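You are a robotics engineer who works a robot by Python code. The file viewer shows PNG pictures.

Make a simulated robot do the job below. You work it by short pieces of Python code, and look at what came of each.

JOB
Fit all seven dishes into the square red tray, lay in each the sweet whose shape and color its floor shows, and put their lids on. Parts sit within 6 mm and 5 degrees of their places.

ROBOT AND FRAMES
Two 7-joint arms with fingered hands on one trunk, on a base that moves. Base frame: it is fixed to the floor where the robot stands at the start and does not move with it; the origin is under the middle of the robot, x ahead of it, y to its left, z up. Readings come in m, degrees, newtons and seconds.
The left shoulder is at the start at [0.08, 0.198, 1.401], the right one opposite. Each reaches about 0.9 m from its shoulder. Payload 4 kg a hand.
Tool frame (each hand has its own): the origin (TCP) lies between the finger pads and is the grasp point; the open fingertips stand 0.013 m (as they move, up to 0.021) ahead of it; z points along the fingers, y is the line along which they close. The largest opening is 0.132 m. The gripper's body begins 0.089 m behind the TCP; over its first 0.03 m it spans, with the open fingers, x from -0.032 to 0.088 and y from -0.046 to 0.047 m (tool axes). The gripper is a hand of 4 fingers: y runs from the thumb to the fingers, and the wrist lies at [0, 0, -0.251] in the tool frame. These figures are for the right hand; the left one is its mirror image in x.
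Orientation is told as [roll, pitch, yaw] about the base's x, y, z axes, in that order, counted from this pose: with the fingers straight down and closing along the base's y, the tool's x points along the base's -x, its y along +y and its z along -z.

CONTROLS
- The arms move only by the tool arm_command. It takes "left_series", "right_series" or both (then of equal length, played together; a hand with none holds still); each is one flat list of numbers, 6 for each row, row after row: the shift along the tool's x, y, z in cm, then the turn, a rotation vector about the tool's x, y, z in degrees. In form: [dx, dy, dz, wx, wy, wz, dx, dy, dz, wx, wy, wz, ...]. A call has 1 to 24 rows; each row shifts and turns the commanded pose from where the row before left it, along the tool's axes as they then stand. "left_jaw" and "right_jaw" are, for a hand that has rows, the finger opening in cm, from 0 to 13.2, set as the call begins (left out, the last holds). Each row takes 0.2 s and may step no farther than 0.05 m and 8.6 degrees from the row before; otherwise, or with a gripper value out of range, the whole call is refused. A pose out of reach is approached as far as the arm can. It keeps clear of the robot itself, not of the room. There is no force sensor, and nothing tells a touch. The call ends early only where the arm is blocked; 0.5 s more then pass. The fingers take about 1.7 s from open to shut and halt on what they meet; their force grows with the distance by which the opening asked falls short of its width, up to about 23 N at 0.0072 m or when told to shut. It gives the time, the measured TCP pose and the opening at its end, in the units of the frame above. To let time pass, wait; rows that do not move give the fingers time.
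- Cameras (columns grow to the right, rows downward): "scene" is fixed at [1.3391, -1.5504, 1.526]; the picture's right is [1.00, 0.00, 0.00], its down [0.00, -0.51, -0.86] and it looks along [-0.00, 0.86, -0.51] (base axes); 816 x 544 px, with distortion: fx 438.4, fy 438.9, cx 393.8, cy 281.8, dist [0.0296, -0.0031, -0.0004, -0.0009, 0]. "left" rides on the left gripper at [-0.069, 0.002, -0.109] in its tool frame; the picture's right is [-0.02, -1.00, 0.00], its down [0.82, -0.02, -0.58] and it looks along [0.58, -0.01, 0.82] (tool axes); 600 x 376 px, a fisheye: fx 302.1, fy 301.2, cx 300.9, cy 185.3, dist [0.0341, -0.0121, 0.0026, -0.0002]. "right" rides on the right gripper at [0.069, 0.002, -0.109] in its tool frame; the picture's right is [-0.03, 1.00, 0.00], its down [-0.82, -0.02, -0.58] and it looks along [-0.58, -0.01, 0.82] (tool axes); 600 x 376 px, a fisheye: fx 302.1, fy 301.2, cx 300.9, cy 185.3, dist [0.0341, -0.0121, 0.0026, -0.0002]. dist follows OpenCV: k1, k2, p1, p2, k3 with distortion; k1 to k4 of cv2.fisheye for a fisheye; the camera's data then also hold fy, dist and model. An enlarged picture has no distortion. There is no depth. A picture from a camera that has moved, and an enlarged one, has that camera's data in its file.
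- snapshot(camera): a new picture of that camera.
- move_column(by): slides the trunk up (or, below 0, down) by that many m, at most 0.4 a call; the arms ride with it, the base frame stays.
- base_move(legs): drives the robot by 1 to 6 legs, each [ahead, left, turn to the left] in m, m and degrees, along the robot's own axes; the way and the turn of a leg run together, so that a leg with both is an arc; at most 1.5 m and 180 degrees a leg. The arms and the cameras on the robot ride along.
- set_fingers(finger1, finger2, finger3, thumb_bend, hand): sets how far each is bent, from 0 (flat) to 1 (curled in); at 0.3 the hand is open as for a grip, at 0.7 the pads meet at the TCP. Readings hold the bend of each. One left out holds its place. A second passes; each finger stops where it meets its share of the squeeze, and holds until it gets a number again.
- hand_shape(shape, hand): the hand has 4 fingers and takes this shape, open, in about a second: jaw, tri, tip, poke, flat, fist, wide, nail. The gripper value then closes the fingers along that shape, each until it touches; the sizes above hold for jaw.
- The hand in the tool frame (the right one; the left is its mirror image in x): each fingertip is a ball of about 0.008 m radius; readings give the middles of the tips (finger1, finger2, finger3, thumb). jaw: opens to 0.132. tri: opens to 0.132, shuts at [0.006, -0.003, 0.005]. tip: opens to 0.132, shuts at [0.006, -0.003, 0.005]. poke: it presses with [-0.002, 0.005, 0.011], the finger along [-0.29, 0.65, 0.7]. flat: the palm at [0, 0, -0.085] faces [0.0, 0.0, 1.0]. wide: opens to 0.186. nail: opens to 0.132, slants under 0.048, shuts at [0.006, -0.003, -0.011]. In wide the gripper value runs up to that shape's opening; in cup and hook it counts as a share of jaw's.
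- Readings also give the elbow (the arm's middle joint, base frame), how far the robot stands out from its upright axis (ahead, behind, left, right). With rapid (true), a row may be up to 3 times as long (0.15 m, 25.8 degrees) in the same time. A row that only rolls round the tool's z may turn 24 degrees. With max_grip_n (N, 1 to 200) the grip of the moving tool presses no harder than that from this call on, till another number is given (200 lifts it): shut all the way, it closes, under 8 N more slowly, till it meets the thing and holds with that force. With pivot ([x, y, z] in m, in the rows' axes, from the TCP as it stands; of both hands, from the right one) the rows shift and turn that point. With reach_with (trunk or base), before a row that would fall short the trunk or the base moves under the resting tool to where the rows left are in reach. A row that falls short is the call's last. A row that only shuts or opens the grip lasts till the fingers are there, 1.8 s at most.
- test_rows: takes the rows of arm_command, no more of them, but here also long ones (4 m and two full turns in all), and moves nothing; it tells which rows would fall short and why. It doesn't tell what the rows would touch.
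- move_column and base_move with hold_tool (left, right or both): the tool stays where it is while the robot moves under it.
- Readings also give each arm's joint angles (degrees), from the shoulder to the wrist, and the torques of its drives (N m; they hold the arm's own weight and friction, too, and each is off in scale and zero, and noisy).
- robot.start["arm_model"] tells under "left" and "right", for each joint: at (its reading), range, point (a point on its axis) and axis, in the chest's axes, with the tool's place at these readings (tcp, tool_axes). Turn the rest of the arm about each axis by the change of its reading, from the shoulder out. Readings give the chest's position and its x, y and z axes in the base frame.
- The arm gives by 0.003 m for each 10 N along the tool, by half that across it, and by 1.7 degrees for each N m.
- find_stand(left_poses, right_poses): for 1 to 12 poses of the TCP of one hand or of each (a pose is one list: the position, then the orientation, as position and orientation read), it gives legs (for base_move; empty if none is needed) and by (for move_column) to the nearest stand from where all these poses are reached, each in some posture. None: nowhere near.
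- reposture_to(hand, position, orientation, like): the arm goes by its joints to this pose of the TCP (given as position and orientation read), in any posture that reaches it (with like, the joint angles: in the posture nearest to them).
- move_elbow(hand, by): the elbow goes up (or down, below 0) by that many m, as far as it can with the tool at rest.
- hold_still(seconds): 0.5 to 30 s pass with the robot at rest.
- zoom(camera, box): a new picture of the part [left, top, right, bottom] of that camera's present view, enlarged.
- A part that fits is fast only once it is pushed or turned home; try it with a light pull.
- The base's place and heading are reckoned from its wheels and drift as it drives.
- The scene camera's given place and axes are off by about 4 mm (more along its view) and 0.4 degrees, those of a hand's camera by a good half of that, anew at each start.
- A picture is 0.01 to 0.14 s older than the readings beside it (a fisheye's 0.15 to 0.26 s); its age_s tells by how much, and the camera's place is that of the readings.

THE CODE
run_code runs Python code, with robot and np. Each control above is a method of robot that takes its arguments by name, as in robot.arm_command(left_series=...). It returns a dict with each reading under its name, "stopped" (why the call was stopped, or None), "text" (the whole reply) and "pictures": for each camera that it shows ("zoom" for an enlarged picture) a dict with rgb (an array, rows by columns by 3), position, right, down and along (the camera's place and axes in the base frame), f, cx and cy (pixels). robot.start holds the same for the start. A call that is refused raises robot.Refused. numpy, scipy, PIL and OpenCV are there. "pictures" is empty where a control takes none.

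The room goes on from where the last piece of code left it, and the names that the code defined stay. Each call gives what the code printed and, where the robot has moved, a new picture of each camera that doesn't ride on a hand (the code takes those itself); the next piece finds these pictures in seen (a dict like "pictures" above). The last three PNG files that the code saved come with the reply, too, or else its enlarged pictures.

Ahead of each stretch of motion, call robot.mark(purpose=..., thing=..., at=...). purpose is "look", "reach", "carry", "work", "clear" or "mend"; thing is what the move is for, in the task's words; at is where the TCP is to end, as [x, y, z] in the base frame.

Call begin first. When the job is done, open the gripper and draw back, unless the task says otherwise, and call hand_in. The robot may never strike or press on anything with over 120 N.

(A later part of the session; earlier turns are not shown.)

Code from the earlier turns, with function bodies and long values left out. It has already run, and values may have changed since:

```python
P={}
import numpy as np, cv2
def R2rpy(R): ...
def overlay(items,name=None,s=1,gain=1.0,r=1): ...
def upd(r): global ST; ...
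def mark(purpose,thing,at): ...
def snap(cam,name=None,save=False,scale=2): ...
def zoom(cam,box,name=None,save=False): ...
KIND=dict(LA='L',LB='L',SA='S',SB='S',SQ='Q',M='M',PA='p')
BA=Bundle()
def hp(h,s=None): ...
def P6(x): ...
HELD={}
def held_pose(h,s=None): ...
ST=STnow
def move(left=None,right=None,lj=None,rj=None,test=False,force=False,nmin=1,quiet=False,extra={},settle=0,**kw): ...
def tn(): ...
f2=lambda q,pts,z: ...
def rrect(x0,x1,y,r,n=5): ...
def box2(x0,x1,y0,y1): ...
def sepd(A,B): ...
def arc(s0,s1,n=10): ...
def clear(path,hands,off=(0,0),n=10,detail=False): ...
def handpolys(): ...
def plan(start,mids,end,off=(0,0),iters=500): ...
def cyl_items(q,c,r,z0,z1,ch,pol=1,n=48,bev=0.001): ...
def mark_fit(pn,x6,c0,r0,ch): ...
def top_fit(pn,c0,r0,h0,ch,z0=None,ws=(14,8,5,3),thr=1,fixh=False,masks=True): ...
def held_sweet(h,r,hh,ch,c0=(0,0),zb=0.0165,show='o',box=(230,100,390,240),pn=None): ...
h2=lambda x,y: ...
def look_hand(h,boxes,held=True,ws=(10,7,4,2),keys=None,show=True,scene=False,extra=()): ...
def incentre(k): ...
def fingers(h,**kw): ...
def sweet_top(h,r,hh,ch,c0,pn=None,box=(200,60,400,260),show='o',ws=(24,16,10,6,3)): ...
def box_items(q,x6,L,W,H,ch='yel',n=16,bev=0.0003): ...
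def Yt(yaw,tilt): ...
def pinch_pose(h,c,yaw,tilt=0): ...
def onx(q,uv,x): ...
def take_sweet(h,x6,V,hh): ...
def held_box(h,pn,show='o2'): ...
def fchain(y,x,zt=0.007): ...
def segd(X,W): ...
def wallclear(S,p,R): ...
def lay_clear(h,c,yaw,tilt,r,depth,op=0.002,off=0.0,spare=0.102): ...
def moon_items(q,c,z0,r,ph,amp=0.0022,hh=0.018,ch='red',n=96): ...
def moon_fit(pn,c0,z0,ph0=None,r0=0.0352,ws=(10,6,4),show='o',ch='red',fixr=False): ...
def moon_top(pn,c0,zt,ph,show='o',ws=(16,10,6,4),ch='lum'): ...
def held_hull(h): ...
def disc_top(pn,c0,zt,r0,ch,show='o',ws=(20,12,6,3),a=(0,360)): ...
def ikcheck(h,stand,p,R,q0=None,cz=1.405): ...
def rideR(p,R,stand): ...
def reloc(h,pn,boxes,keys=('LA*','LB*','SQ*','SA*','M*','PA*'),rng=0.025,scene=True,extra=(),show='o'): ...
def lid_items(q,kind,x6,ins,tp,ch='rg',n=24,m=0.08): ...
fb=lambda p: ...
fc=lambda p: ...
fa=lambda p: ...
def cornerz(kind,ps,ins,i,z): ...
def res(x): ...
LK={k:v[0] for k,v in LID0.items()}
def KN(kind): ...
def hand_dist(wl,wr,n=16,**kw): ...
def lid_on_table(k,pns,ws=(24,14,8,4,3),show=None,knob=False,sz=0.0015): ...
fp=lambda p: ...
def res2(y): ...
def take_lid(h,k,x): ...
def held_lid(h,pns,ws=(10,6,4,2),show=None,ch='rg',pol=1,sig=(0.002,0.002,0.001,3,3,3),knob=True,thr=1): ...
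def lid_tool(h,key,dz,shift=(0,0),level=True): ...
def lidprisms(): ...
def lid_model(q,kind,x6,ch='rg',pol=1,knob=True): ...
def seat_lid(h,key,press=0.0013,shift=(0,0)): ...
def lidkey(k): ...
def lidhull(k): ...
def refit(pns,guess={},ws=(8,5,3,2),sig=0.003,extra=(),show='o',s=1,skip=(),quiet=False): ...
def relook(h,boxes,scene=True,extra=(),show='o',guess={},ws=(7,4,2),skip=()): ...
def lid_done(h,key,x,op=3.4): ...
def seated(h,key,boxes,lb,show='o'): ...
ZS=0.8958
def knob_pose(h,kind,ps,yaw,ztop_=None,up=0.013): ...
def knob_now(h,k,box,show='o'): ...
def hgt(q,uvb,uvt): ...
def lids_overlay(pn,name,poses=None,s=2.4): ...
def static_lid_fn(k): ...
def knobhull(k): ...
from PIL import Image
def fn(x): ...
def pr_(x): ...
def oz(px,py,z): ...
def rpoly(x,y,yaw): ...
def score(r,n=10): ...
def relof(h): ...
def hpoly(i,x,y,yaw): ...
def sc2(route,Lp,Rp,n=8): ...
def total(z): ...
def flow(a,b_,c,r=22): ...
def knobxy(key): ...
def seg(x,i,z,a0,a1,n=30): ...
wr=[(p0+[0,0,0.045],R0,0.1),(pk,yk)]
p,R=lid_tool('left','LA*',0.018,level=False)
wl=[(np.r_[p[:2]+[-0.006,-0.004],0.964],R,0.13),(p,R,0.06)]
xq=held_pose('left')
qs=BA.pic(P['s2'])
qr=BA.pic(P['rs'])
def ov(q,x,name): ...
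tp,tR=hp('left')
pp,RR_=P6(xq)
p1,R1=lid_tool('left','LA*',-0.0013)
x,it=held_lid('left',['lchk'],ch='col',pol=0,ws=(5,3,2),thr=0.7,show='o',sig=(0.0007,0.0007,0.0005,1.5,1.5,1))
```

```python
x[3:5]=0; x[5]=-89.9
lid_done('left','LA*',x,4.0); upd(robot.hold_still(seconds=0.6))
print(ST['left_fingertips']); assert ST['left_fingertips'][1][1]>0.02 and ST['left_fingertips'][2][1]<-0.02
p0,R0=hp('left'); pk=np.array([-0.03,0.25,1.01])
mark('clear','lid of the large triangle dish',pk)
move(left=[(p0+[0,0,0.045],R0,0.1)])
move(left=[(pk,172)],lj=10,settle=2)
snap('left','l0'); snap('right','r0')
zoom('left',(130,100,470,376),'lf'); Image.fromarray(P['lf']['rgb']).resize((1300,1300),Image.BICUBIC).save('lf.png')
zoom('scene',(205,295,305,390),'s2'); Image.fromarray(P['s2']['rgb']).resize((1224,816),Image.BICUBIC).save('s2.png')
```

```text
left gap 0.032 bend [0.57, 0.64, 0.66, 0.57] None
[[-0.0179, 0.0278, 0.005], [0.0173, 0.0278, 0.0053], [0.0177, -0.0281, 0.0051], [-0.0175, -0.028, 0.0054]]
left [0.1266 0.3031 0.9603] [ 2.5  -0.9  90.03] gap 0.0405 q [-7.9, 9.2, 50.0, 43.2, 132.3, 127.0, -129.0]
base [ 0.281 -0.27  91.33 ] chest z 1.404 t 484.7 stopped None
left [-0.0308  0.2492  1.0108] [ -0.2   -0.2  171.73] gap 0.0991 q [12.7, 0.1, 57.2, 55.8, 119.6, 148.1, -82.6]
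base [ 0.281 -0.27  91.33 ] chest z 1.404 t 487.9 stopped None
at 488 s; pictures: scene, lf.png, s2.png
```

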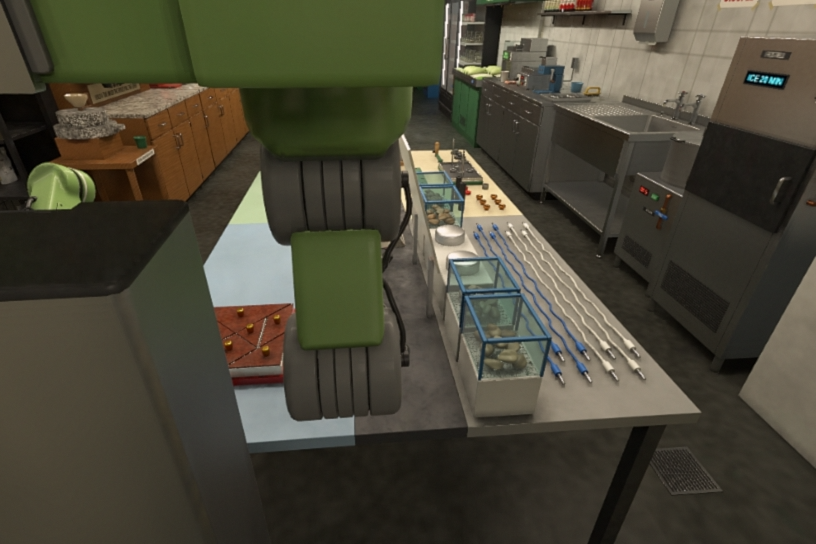

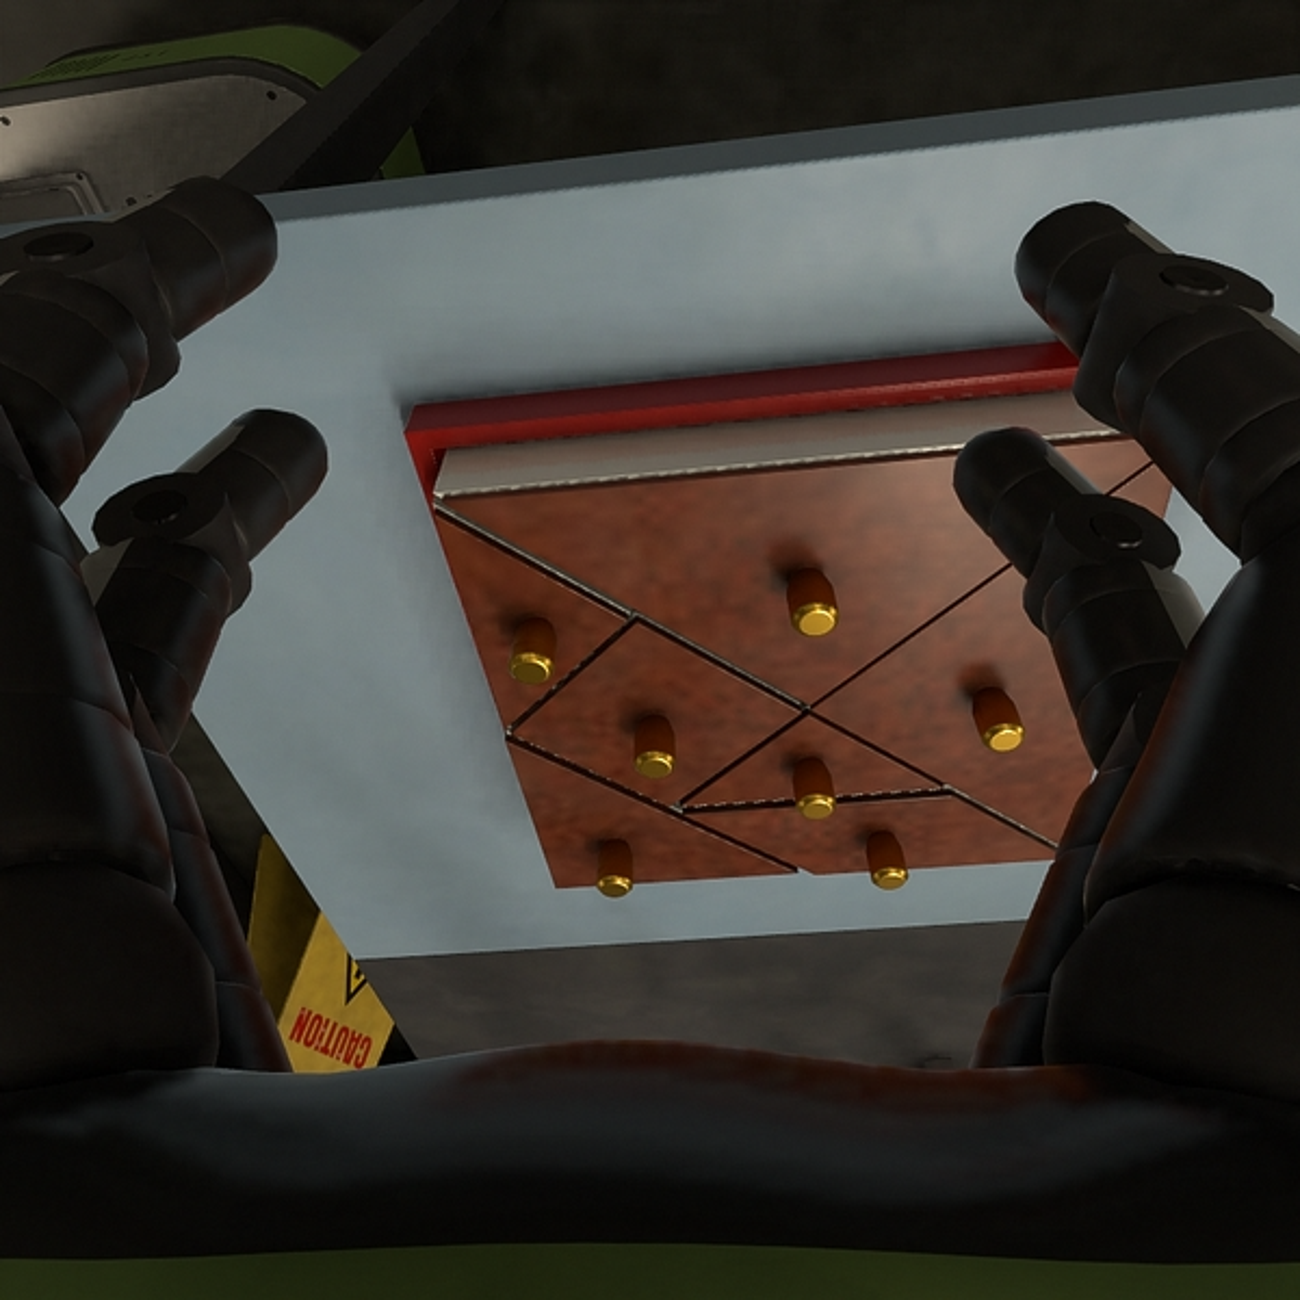

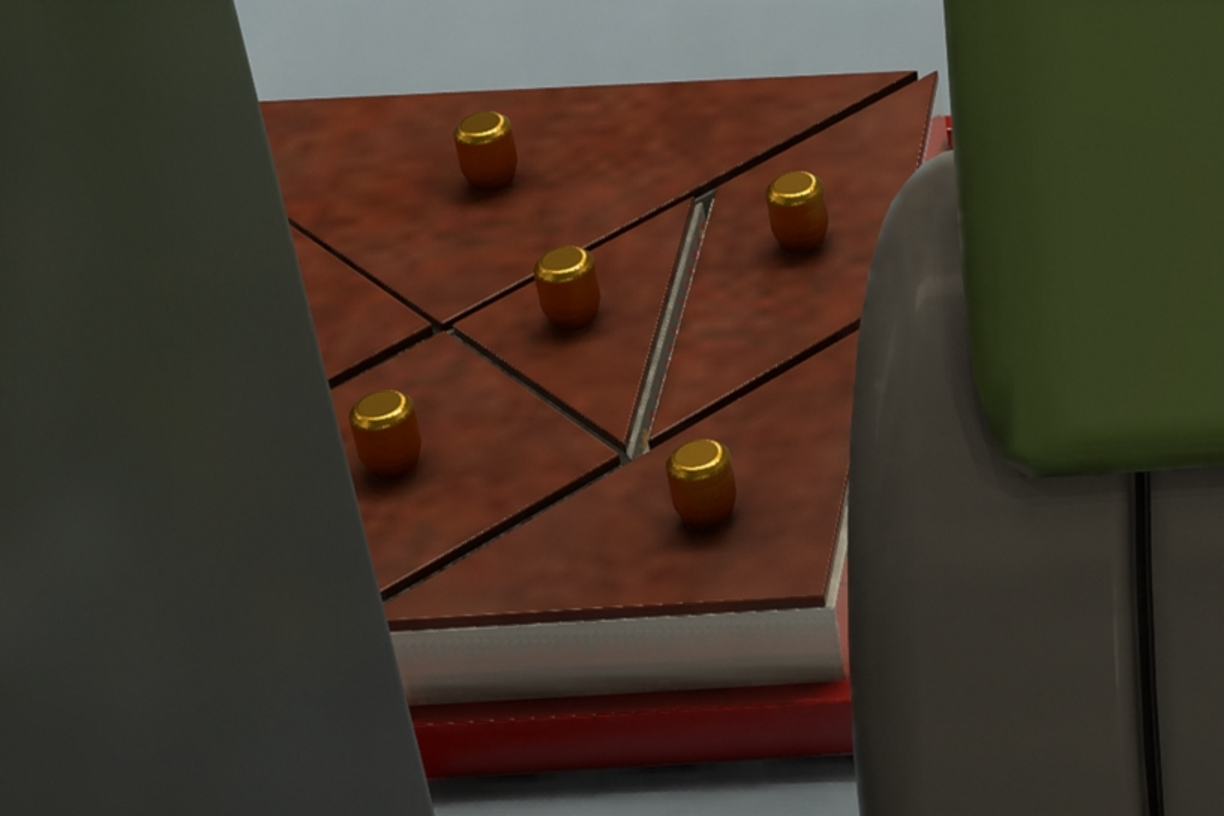

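```python
n=relook('left',[(215,150,345,280),(300,150,450,290),(240,220,400,330)],scene=False,show='o1',ws=(9,6,4,2))
snap('scene','send')
a=robot.start['pictures']['scene']['rgb']; b_=P['send']['rgb']
Image.fromarray(np.vstack([a,b_])).resize((1224,1632)).save('cmp.png')
print(hp('left')[0].round(3),hp('right')[0].round(3),ST['left_finger_gap'],ST['right_finger_gap'])
```

```text
pts 506 inl 414 med 0.28
dishes {} lids {'L2': ([-1.5, -1.7], 0.1), 'S1': ([1.2, -1.1], -0.3), 'Q': ([-0.0, -0.5], -0.2), 'S2': ([0.2, -0.3], -0.3), 'M': ([-0.3, -2.5], 0.1), 'P': ([2.0, 0.6], 0.3), 'L1': ([-0.4, -0.8], 0.3)}
left [-0.0308  0.2495  1.0086] [ -0.06  -0.17 171.71]
[-0.031  0.25   1.009] [0.47  0.204 1.   ] 0.0991 0.0394
at 488 s; pictures: o1.png, cmp.png
```

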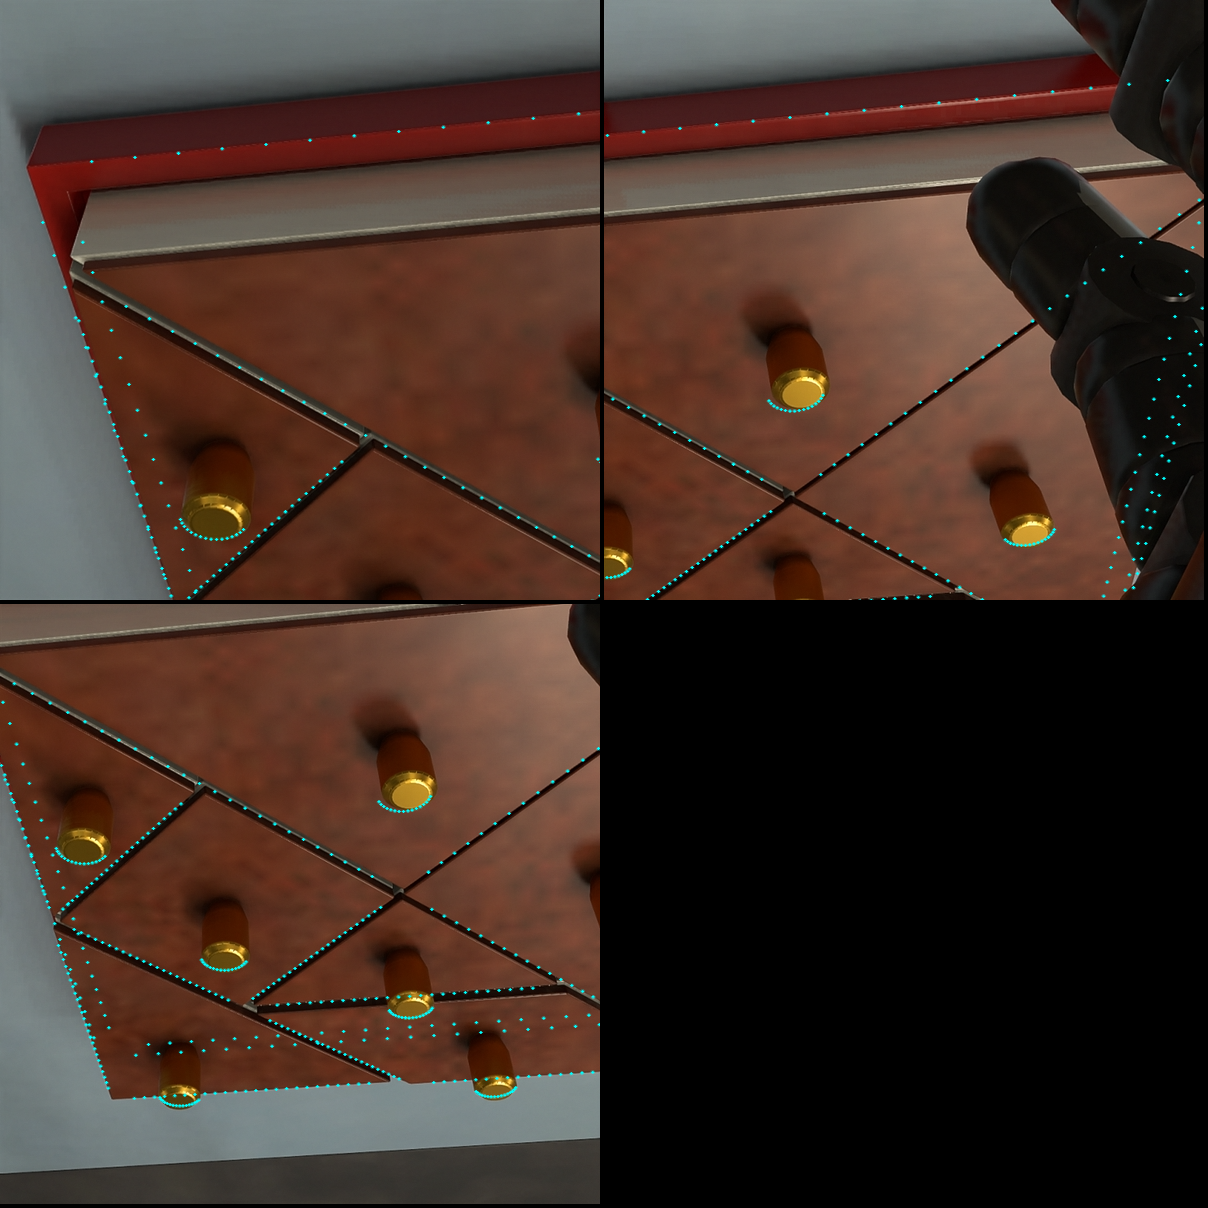

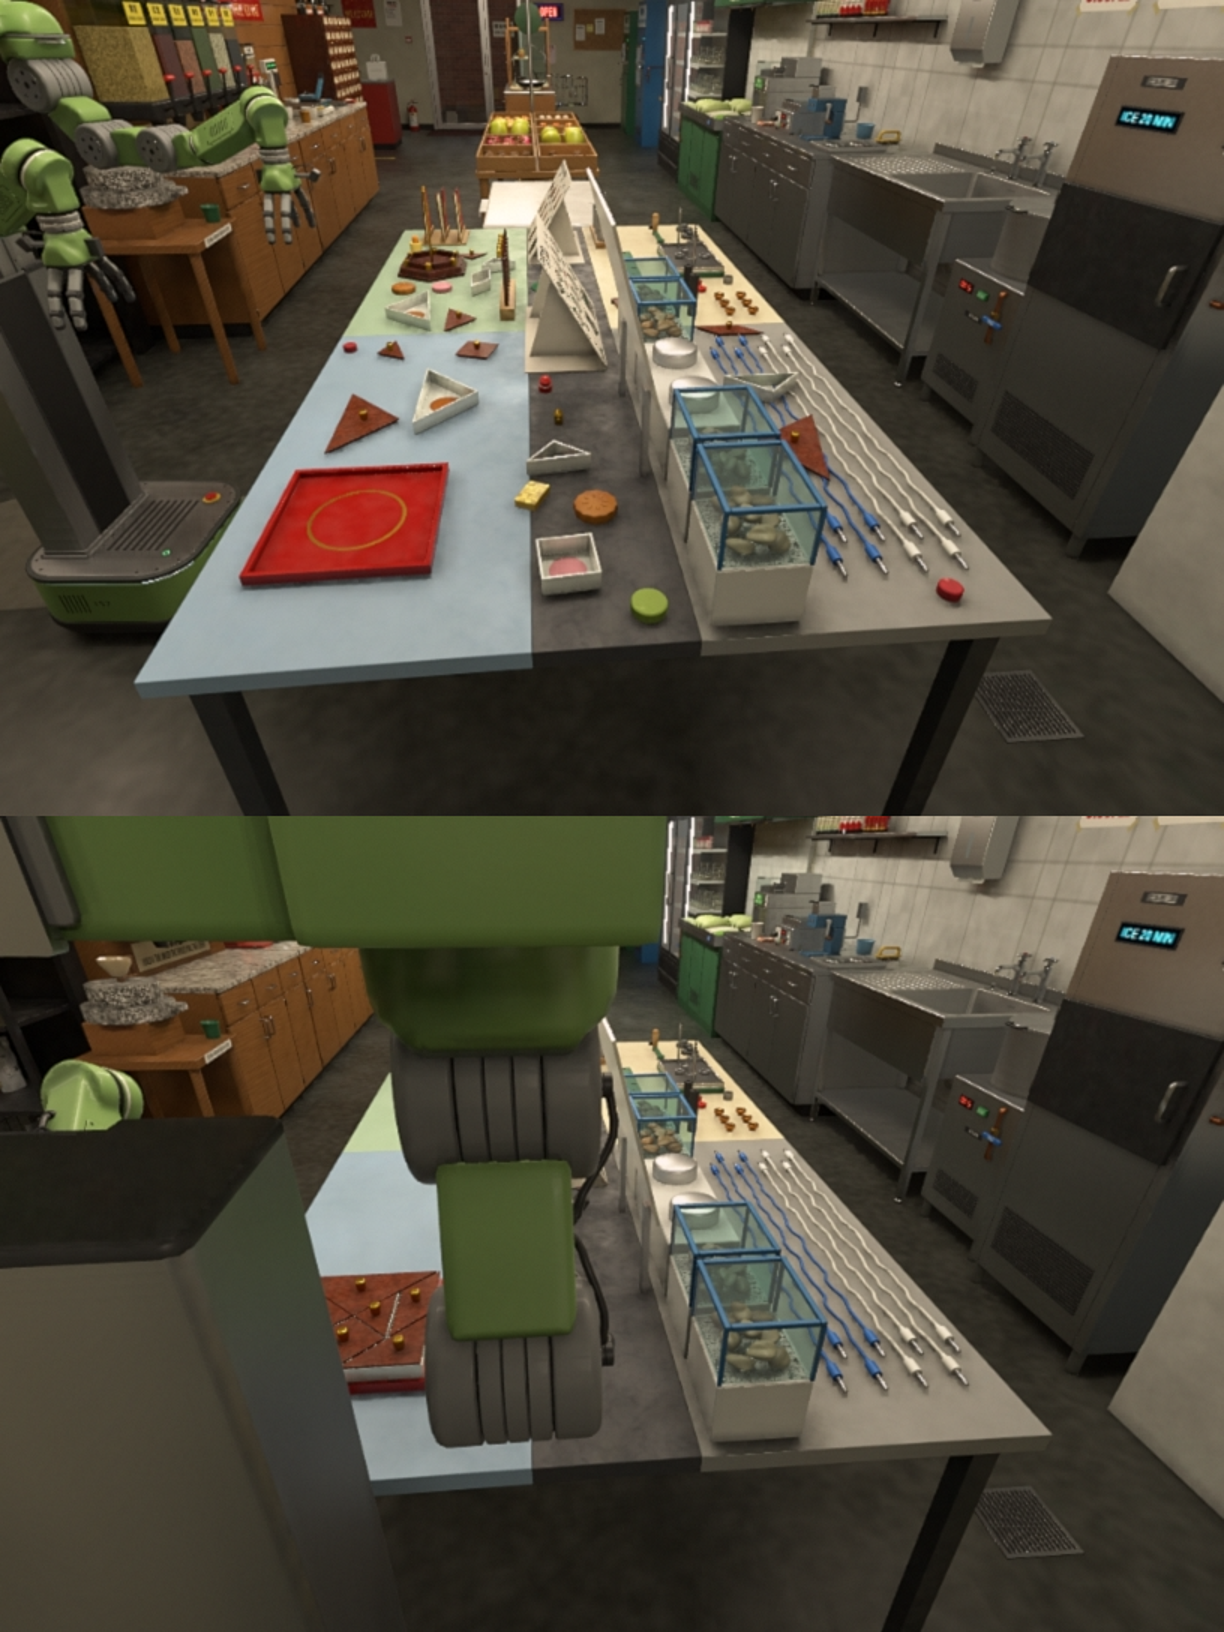

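Request:
hand_in()

```text
Handed in.
```

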